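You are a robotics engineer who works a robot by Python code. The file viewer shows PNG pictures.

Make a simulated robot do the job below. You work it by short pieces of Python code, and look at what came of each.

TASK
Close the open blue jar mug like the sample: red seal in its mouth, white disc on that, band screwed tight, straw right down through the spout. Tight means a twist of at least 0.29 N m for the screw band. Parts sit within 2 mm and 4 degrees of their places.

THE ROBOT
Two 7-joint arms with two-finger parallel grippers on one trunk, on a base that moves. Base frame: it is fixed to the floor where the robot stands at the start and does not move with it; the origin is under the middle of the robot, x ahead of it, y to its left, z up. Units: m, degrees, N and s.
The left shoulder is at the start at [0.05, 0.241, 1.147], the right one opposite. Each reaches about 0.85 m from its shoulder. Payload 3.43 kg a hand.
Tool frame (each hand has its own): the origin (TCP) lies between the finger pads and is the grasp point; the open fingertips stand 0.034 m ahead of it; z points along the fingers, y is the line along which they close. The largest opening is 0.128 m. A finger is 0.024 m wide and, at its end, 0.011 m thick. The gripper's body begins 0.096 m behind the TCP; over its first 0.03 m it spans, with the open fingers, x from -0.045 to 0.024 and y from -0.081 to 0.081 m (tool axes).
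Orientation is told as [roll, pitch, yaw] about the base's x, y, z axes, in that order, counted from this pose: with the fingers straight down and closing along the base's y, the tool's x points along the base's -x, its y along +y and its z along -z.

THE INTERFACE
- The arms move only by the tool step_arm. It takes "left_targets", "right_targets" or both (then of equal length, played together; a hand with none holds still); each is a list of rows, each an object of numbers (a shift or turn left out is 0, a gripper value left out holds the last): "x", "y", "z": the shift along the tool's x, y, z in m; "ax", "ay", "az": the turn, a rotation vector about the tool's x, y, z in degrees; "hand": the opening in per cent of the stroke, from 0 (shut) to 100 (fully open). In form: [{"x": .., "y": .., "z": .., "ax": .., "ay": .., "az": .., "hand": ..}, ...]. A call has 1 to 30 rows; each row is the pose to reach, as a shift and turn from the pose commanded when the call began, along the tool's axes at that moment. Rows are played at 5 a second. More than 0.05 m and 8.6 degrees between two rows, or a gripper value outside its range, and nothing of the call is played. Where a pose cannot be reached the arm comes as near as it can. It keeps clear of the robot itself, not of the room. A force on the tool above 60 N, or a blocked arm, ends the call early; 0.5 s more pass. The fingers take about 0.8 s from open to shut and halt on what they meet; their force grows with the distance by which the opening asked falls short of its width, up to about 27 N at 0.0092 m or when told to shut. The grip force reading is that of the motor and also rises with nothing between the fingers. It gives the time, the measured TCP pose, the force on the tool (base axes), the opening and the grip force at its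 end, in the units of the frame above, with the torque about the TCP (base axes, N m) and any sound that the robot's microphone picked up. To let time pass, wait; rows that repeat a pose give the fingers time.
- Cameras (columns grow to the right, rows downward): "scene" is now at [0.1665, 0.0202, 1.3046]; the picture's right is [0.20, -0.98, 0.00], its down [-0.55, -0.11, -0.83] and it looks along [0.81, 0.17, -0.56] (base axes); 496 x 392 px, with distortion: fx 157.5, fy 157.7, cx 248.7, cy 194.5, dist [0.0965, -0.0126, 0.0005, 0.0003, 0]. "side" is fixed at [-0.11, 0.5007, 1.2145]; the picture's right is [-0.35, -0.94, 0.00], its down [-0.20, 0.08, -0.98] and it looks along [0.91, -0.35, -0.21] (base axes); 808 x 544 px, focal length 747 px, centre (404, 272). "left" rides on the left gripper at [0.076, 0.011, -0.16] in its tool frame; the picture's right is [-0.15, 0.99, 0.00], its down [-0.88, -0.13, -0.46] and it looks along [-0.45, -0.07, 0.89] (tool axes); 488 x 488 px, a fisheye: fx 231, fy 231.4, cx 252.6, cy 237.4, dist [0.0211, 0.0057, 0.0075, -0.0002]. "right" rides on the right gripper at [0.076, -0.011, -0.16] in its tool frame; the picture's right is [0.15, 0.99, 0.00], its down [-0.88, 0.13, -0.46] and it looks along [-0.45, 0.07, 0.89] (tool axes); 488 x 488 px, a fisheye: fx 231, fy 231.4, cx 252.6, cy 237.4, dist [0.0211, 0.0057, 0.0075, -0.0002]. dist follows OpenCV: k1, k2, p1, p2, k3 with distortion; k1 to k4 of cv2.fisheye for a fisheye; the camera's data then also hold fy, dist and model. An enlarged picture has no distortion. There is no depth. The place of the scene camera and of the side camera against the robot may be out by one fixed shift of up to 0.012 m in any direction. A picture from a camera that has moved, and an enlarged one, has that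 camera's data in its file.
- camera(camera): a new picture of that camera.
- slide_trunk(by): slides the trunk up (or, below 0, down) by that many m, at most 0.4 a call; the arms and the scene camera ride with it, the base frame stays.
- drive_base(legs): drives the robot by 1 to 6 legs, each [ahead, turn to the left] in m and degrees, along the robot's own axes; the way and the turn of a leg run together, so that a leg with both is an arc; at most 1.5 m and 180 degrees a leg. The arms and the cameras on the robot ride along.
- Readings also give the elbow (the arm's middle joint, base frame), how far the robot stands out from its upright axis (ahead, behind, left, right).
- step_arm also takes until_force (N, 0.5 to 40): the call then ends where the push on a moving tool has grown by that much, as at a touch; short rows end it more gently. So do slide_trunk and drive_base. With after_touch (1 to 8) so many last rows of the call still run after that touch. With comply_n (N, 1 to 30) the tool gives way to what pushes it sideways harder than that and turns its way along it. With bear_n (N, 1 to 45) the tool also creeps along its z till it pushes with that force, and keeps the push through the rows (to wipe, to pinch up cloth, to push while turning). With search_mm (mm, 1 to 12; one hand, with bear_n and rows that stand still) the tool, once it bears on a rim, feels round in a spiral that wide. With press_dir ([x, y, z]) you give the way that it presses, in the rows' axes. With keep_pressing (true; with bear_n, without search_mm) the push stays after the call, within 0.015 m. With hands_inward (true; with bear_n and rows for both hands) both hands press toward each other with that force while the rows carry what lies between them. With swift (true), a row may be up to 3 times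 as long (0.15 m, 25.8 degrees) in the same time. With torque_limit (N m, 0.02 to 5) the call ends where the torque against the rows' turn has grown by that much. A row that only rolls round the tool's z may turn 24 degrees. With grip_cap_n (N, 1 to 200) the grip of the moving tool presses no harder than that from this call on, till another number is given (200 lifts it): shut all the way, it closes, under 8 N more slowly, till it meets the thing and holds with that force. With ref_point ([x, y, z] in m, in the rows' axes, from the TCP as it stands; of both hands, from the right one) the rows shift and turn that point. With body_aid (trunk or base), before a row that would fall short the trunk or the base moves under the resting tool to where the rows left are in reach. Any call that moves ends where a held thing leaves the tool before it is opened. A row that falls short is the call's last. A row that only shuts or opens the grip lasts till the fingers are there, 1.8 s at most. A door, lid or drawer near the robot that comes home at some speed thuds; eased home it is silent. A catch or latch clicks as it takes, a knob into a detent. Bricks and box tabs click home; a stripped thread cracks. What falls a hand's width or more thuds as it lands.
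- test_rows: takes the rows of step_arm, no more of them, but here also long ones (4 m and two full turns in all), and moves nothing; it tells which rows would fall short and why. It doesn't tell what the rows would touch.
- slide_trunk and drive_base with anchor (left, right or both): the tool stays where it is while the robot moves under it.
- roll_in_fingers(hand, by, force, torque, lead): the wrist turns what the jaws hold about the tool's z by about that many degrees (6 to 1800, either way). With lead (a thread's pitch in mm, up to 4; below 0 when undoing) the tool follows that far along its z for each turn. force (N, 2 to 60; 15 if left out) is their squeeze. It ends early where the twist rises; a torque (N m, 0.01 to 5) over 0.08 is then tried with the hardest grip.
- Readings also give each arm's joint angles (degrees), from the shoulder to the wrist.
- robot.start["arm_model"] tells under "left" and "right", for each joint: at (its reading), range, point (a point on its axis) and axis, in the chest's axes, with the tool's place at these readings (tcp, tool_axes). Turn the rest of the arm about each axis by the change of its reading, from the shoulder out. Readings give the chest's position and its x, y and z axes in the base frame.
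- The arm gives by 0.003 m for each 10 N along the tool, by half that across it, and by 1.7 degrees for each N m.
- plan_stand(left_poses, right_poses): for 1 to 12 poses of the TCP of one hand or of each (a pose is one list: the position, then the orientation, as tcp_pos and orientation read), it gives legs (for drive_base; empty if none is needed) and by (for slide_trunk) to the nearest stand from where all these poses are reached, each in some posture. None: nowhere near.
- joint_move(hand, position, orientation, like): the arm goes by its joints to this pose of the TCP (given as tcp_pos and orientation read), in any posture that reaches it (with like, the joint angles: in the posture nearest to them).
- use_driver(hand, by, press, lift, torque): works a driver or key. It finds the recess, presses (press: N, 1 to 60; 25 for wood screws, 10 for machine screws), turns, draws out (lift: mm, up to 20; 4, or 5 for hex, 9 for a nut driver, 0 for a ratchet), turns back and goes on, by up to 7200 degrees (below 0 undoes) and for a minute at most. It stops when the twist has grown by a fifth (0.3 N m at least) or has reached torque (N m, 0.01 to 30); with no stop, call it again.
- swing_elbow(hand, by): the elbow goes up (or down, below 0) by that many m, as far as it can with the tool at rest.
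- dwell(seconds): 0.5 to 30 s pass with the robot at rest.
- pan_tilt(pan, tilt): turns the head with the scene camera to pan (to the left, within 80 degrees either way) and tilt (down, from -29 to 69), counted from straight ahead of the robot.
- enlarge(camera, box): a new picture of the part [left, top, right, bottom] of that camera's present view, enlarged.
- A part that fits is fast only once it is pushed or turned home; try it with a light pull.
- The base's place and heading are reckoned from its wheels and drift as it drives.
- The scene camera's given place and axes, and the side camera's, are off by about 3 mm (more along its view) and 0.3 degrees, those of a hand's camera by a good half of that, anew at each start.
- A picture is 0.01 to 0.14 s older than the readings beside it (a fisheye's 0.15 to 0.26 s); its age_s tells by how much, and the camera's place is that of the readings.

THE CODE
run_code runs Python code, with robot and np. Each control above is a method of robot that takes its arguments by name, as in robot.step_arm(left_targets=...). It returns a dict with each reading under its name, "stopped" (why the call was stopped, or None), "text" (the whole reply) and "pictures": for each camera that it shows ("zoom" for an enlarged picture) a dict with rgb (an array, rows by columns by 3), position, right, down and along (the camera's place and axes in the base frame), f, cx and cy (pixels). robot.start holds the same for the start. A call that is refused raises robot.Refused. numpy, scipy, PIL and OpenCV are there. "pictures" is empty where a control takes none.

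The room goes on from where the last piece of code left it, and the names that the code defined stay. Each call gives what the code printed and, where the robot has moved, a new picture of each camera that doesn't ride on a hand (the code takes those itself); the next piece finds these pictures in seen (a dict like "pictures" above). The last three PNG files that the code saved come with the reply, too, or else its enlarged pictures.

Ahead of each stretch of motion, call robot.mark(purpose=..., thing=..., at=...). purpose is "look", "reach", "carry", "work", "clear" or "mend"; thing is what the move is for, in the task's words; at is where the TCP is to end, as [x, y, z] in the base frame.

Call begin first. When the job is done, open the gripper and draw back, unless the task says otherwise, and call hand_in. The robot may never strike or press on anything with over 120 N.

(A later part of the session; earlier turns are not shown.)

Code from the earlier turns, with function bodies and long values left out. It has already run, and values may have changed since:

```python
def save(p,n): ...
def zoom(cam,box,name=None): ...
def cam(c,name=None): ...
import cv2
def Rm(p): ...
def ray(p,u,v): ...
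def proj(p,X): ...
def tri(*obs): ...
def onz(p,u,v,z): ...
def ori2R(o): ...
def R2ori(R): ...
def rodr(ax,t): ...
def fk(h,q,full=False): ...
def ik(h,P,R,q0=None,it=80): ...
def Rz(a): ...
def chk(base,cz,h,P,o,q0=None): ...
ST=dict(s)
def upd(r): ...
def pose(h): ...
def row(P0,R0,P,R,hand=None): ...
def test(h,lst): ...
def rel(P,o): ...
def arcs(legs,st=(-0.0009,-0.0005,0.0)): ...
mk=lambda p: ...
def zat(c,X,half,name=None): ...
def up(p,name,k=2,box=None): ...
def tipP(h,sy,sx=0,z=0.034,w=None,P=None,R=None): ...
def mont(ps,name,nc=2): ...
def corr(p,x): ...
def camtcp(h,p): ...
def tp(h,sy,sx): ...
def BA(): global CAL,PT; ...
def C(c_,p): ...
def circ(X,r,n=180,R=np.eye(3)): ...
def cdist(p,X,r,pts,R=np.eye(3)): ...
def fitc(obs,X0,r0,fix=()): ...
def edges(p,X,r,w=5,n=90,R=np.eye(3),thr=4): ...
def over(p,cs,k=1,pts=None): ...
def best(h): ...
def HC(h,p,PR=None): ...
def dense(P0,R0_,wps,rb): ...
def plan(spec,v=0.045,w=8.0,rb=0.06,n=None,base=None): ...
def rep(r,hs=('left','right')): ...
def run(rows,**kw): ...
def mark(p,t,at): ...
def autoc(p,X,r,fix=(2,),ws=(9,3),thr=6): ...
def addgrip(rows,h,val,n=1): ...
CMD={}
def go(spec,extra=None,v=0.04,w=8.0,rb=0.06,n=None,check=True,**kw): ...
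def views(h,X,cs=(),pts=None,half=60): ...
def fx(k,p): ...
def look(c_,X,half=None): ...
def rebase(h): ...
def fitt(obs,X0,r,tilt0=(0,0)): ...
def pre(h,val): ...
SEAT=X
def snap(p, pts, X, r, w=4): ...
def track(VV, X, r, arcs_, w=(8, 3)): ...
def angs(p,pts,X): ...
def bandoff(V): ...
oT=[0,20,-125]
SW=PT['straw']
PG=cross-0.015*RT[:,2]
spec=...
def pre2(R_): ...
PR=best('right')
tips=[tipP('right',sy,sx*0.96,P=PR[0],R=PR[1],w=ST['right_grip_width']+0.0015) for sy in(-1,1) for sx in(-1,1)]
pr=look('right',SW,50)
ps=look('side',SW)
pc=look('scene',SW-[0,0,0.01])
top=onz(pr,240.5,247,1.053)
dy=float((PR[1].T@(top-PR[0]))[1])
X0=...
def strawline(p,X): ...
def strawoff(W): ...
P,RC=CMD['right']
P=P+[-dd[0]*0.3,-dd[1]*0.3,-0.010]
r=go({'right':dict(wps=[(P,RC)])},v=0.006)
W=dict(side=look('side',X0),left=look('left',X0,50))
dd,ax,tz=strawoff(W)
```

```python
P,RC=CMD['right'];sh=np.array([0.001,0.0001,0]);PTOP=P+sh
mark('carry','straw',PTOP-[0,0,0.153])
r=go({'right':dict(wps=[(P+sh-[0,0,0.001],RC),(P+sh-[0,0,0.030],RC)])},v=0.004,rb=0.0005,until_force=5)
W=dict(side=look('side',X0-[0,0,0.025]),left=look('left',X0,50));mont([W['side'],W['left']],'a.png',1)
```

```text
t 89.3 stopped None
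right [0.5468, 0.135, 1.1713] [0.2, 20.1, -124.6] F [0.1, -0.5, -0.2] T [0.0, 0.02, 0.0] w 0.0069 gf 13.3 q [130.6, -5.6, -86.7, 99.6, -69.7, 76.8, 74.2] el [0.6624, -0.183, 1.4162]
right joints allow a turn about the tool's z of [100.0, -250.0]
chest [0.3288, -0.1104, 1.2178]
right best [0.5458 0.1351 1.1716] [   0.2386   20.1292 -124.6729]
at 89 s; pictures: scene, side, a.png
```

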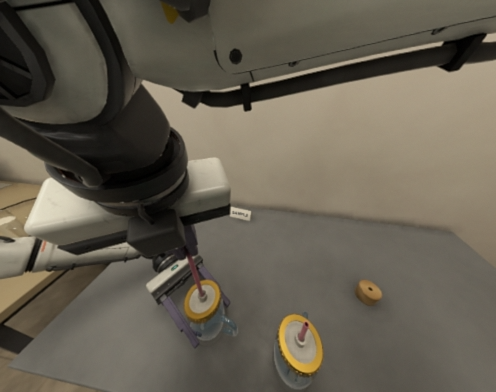

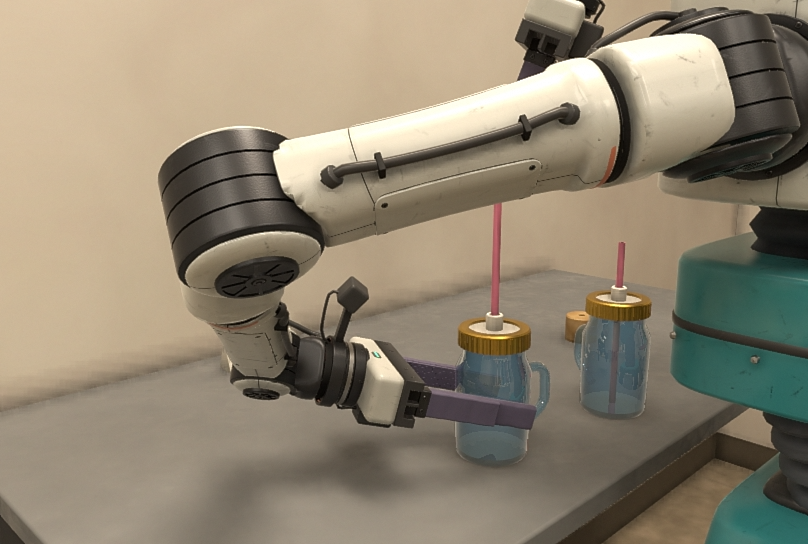

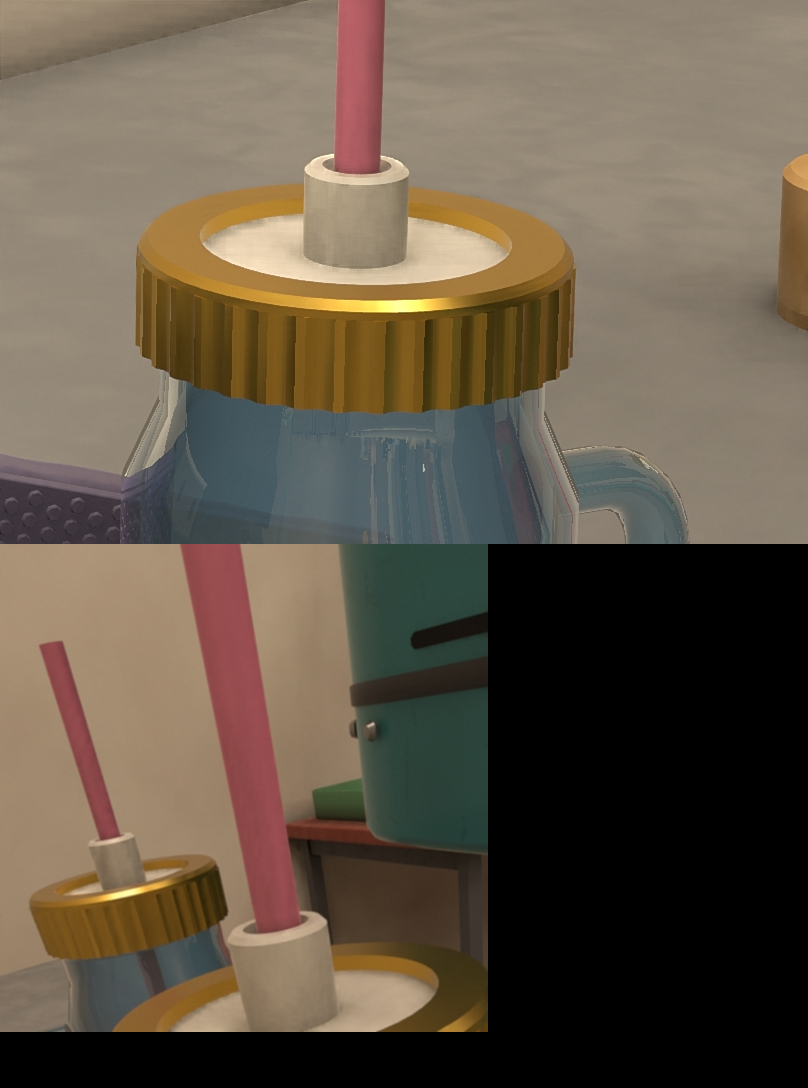

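```python
P,RC=CMD['right']
r=go({'right':dict(wps=[(P+[0.0004,0.0001,-0.1245],RC)])},v=0.006,until_force=4)
W=dict(side=look('side',X0+[0,0,0.01]),bot=look('side',[0.55,0.14,0.88]));mont([W['side'],W['bot']],'a.png',1);up(cam('left'),'b.png')
```

```text
t 95.3 stopped stopped in row 23 (right hand): the force on the tool changed by as much as was asked; the commanded pose now lies on the row's line, as far along as the tool got
right [0.5465, 0.1352, 1.0497] [0.2, 20.1, -124.6] F [0.6, 0.0, 0.1] T [-0.02, -0.03, 0.06] w 0.0069 gf 13.4 q [123.8, -10.3, -99.8, 108.2, -82.9, 63.6, 85.6] el [0.6741, -0.1512, 1.3847]
right joints allow a turn about the tool's z of [80.0, -130.0]
stopped in row 23 (right hand) the force on the tool changed by as much as was asked; the commanded pose now lies on the row's line, as far along as the tool got
chest [0.3287, -0.1105, 1.2174]
right best [0.5465 0.135  1.0503] [   0.2623   20.0934 -124.6411]
at 95 s; pictures: scene, side, a.png, b.png
```

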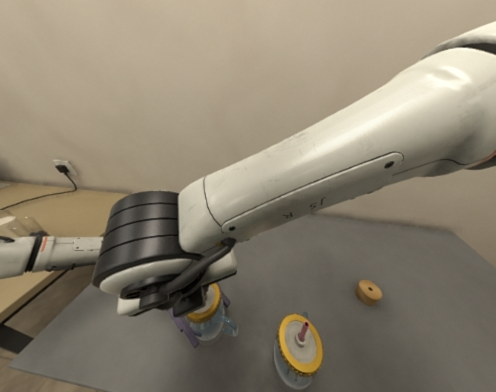

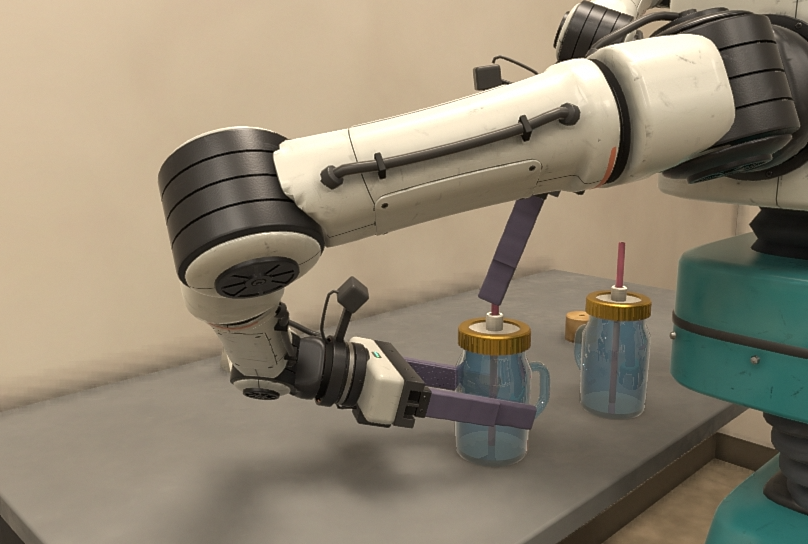

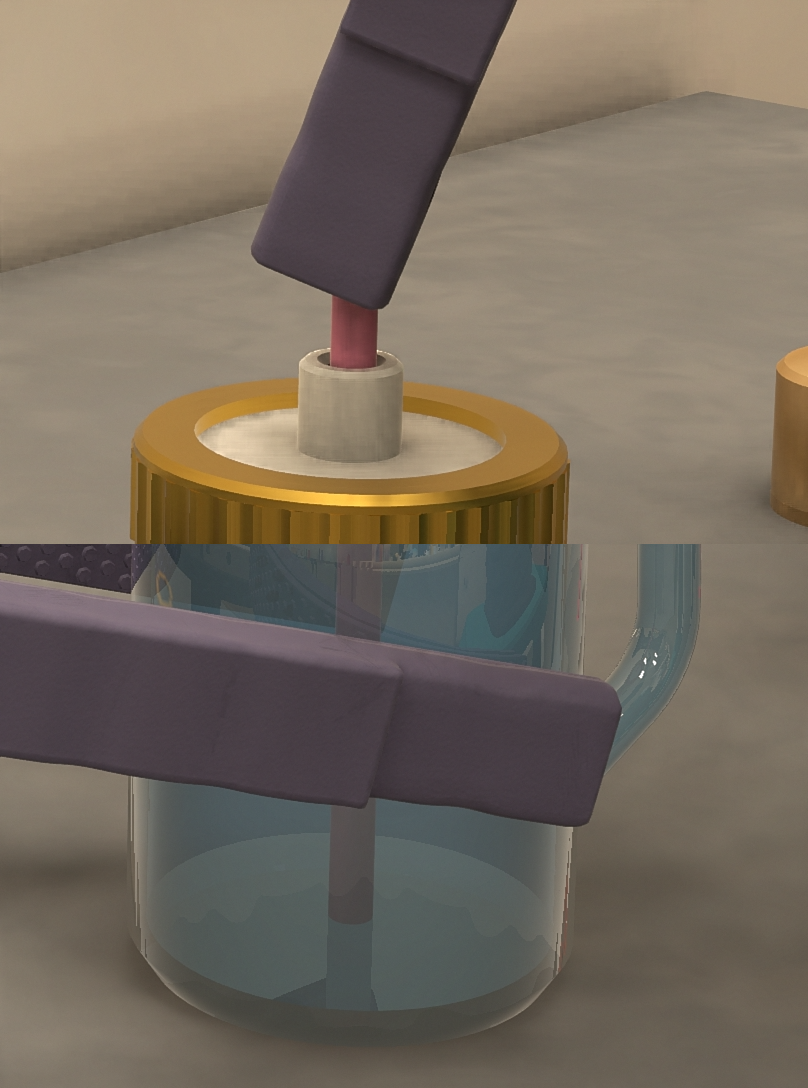

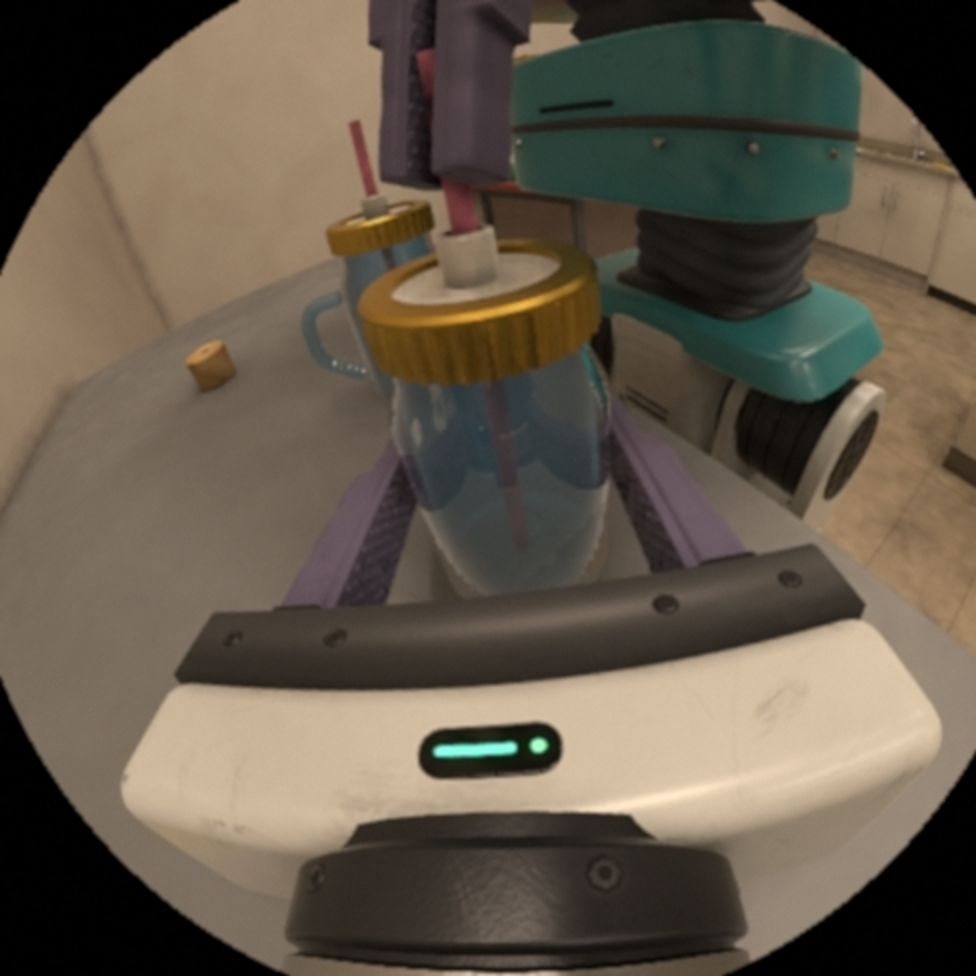

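```python
P,RC=CMD['right'];CMD['left']=best('left');PL,RL=CMD['left']
endR=np.array([0.61,0.04,1.17])
mark('clear','straw and jar mug',endR)
def op(R_):
    R_['left_targets'].insert(0,{'hand':85.});R_['right_targets'].insert(0,{'hand':35.});return R_
r=go({'right':dict(wps=[(P+[0,0,0.09],RC),(endR,RC)]),'left':dict(wps=[(PL-0.08*RL[:,2],RL),(PL-0.13*RL[:,2]+[0,0,0.02],RL)])},v=0.035,rb=0.035,extra=op)
A1=look('side',[0.55,0.14,1.017]);A2=look('side',[0.603,-0.0555,1.017]);mont([A1,A2],'a.png',1)
zoom('side',[430,220,680,480],'b.png');zoom('scene',[170,250,400,392],'c.png')
```

```text
t 98.0 stopped None
right [0.6123, 0.0399, 1.1707] [0.2, 20.1, -124.6] F [-0.2, 0.0, -0.4] T [-0.01, 0.01, 0.0] w 0.0449 gf 0.1 q [128.8, 16.2, -88.0, 117.0, -69.8, 77.2, 69.4] el [0.7111, -0.2872, 1.4093]
left [0.5635, 0.2731, 0.9681] [0.3, 74.8, 84.4] F [0.1, 0.3, -0.4] T [0.01, 0.0, 0.02] w 0.1085 gf 0.0 q [76.1, 61.8, -105.5, 73.5, -19.4, 96.2, -121.6] el [0.3302, 0.437, 1.1727]
left joints allow a turn about the tool's z of [50.0, -310.0]
right joints allow a turn about the tool's z of [130.0, -240.0]
chest [0.3285, -0.1107, 1.2172]
right best [0.6121 0.0401 1.1709] [   0.1853   20.113  -124.6571]
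left best [0.5633 0.2728 0.9686] [ 0.3969 74.8771 84.4353]
at 98 s; pictures: scene, side, a.png, b.png, c.png
```

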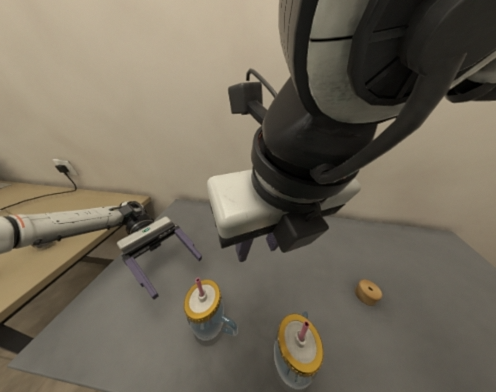

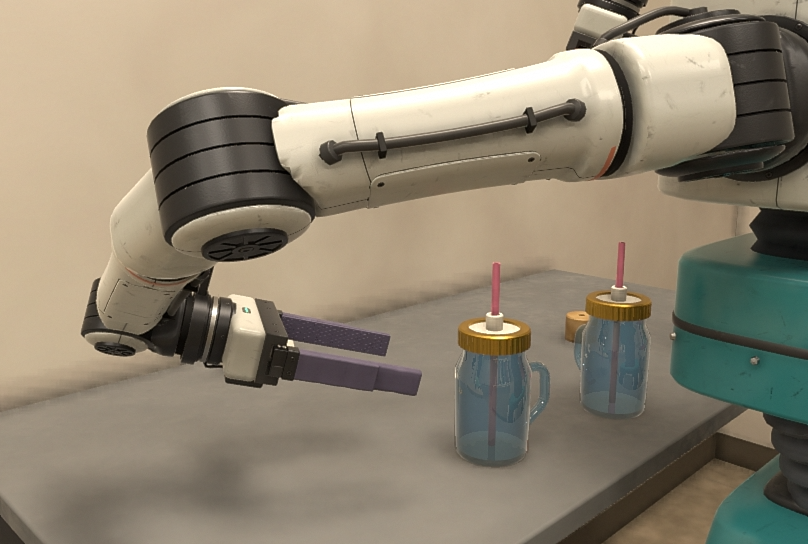

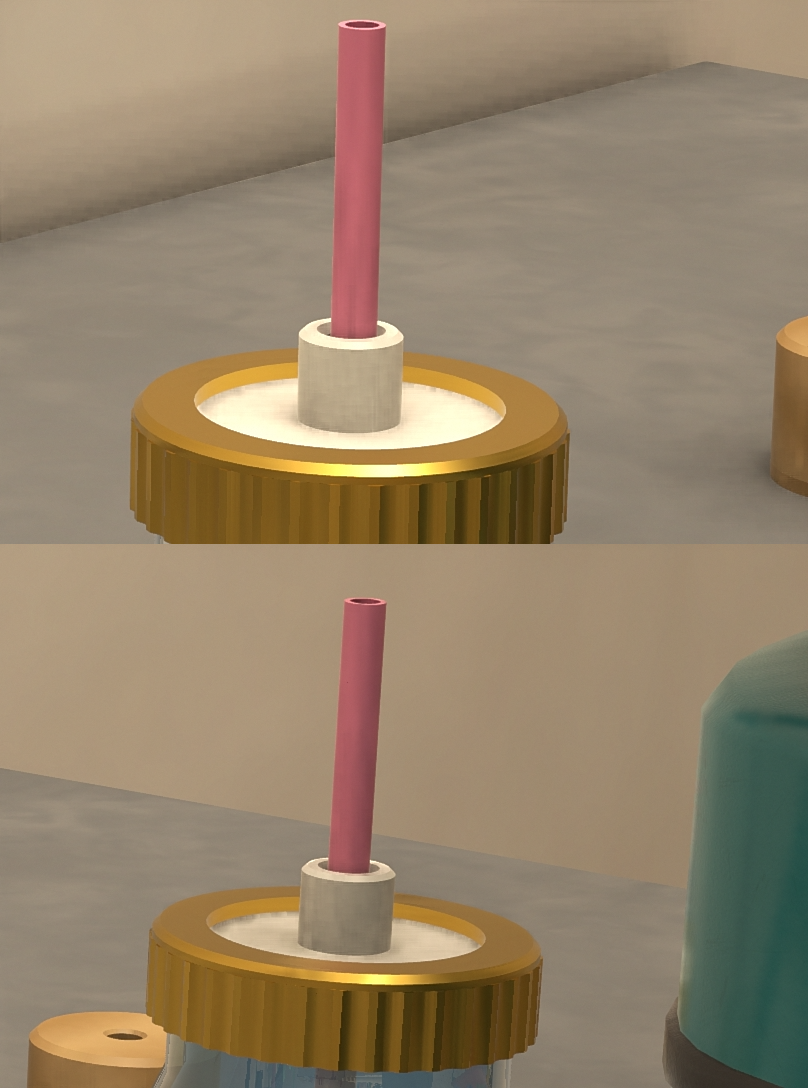

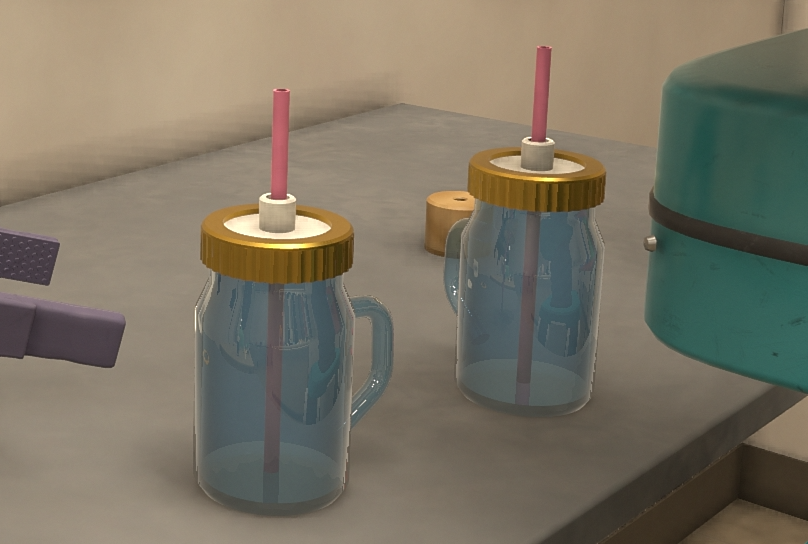

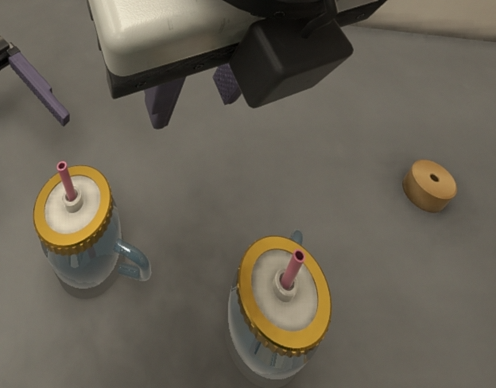

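Request:
hand_in()

```text
Handed in.
```

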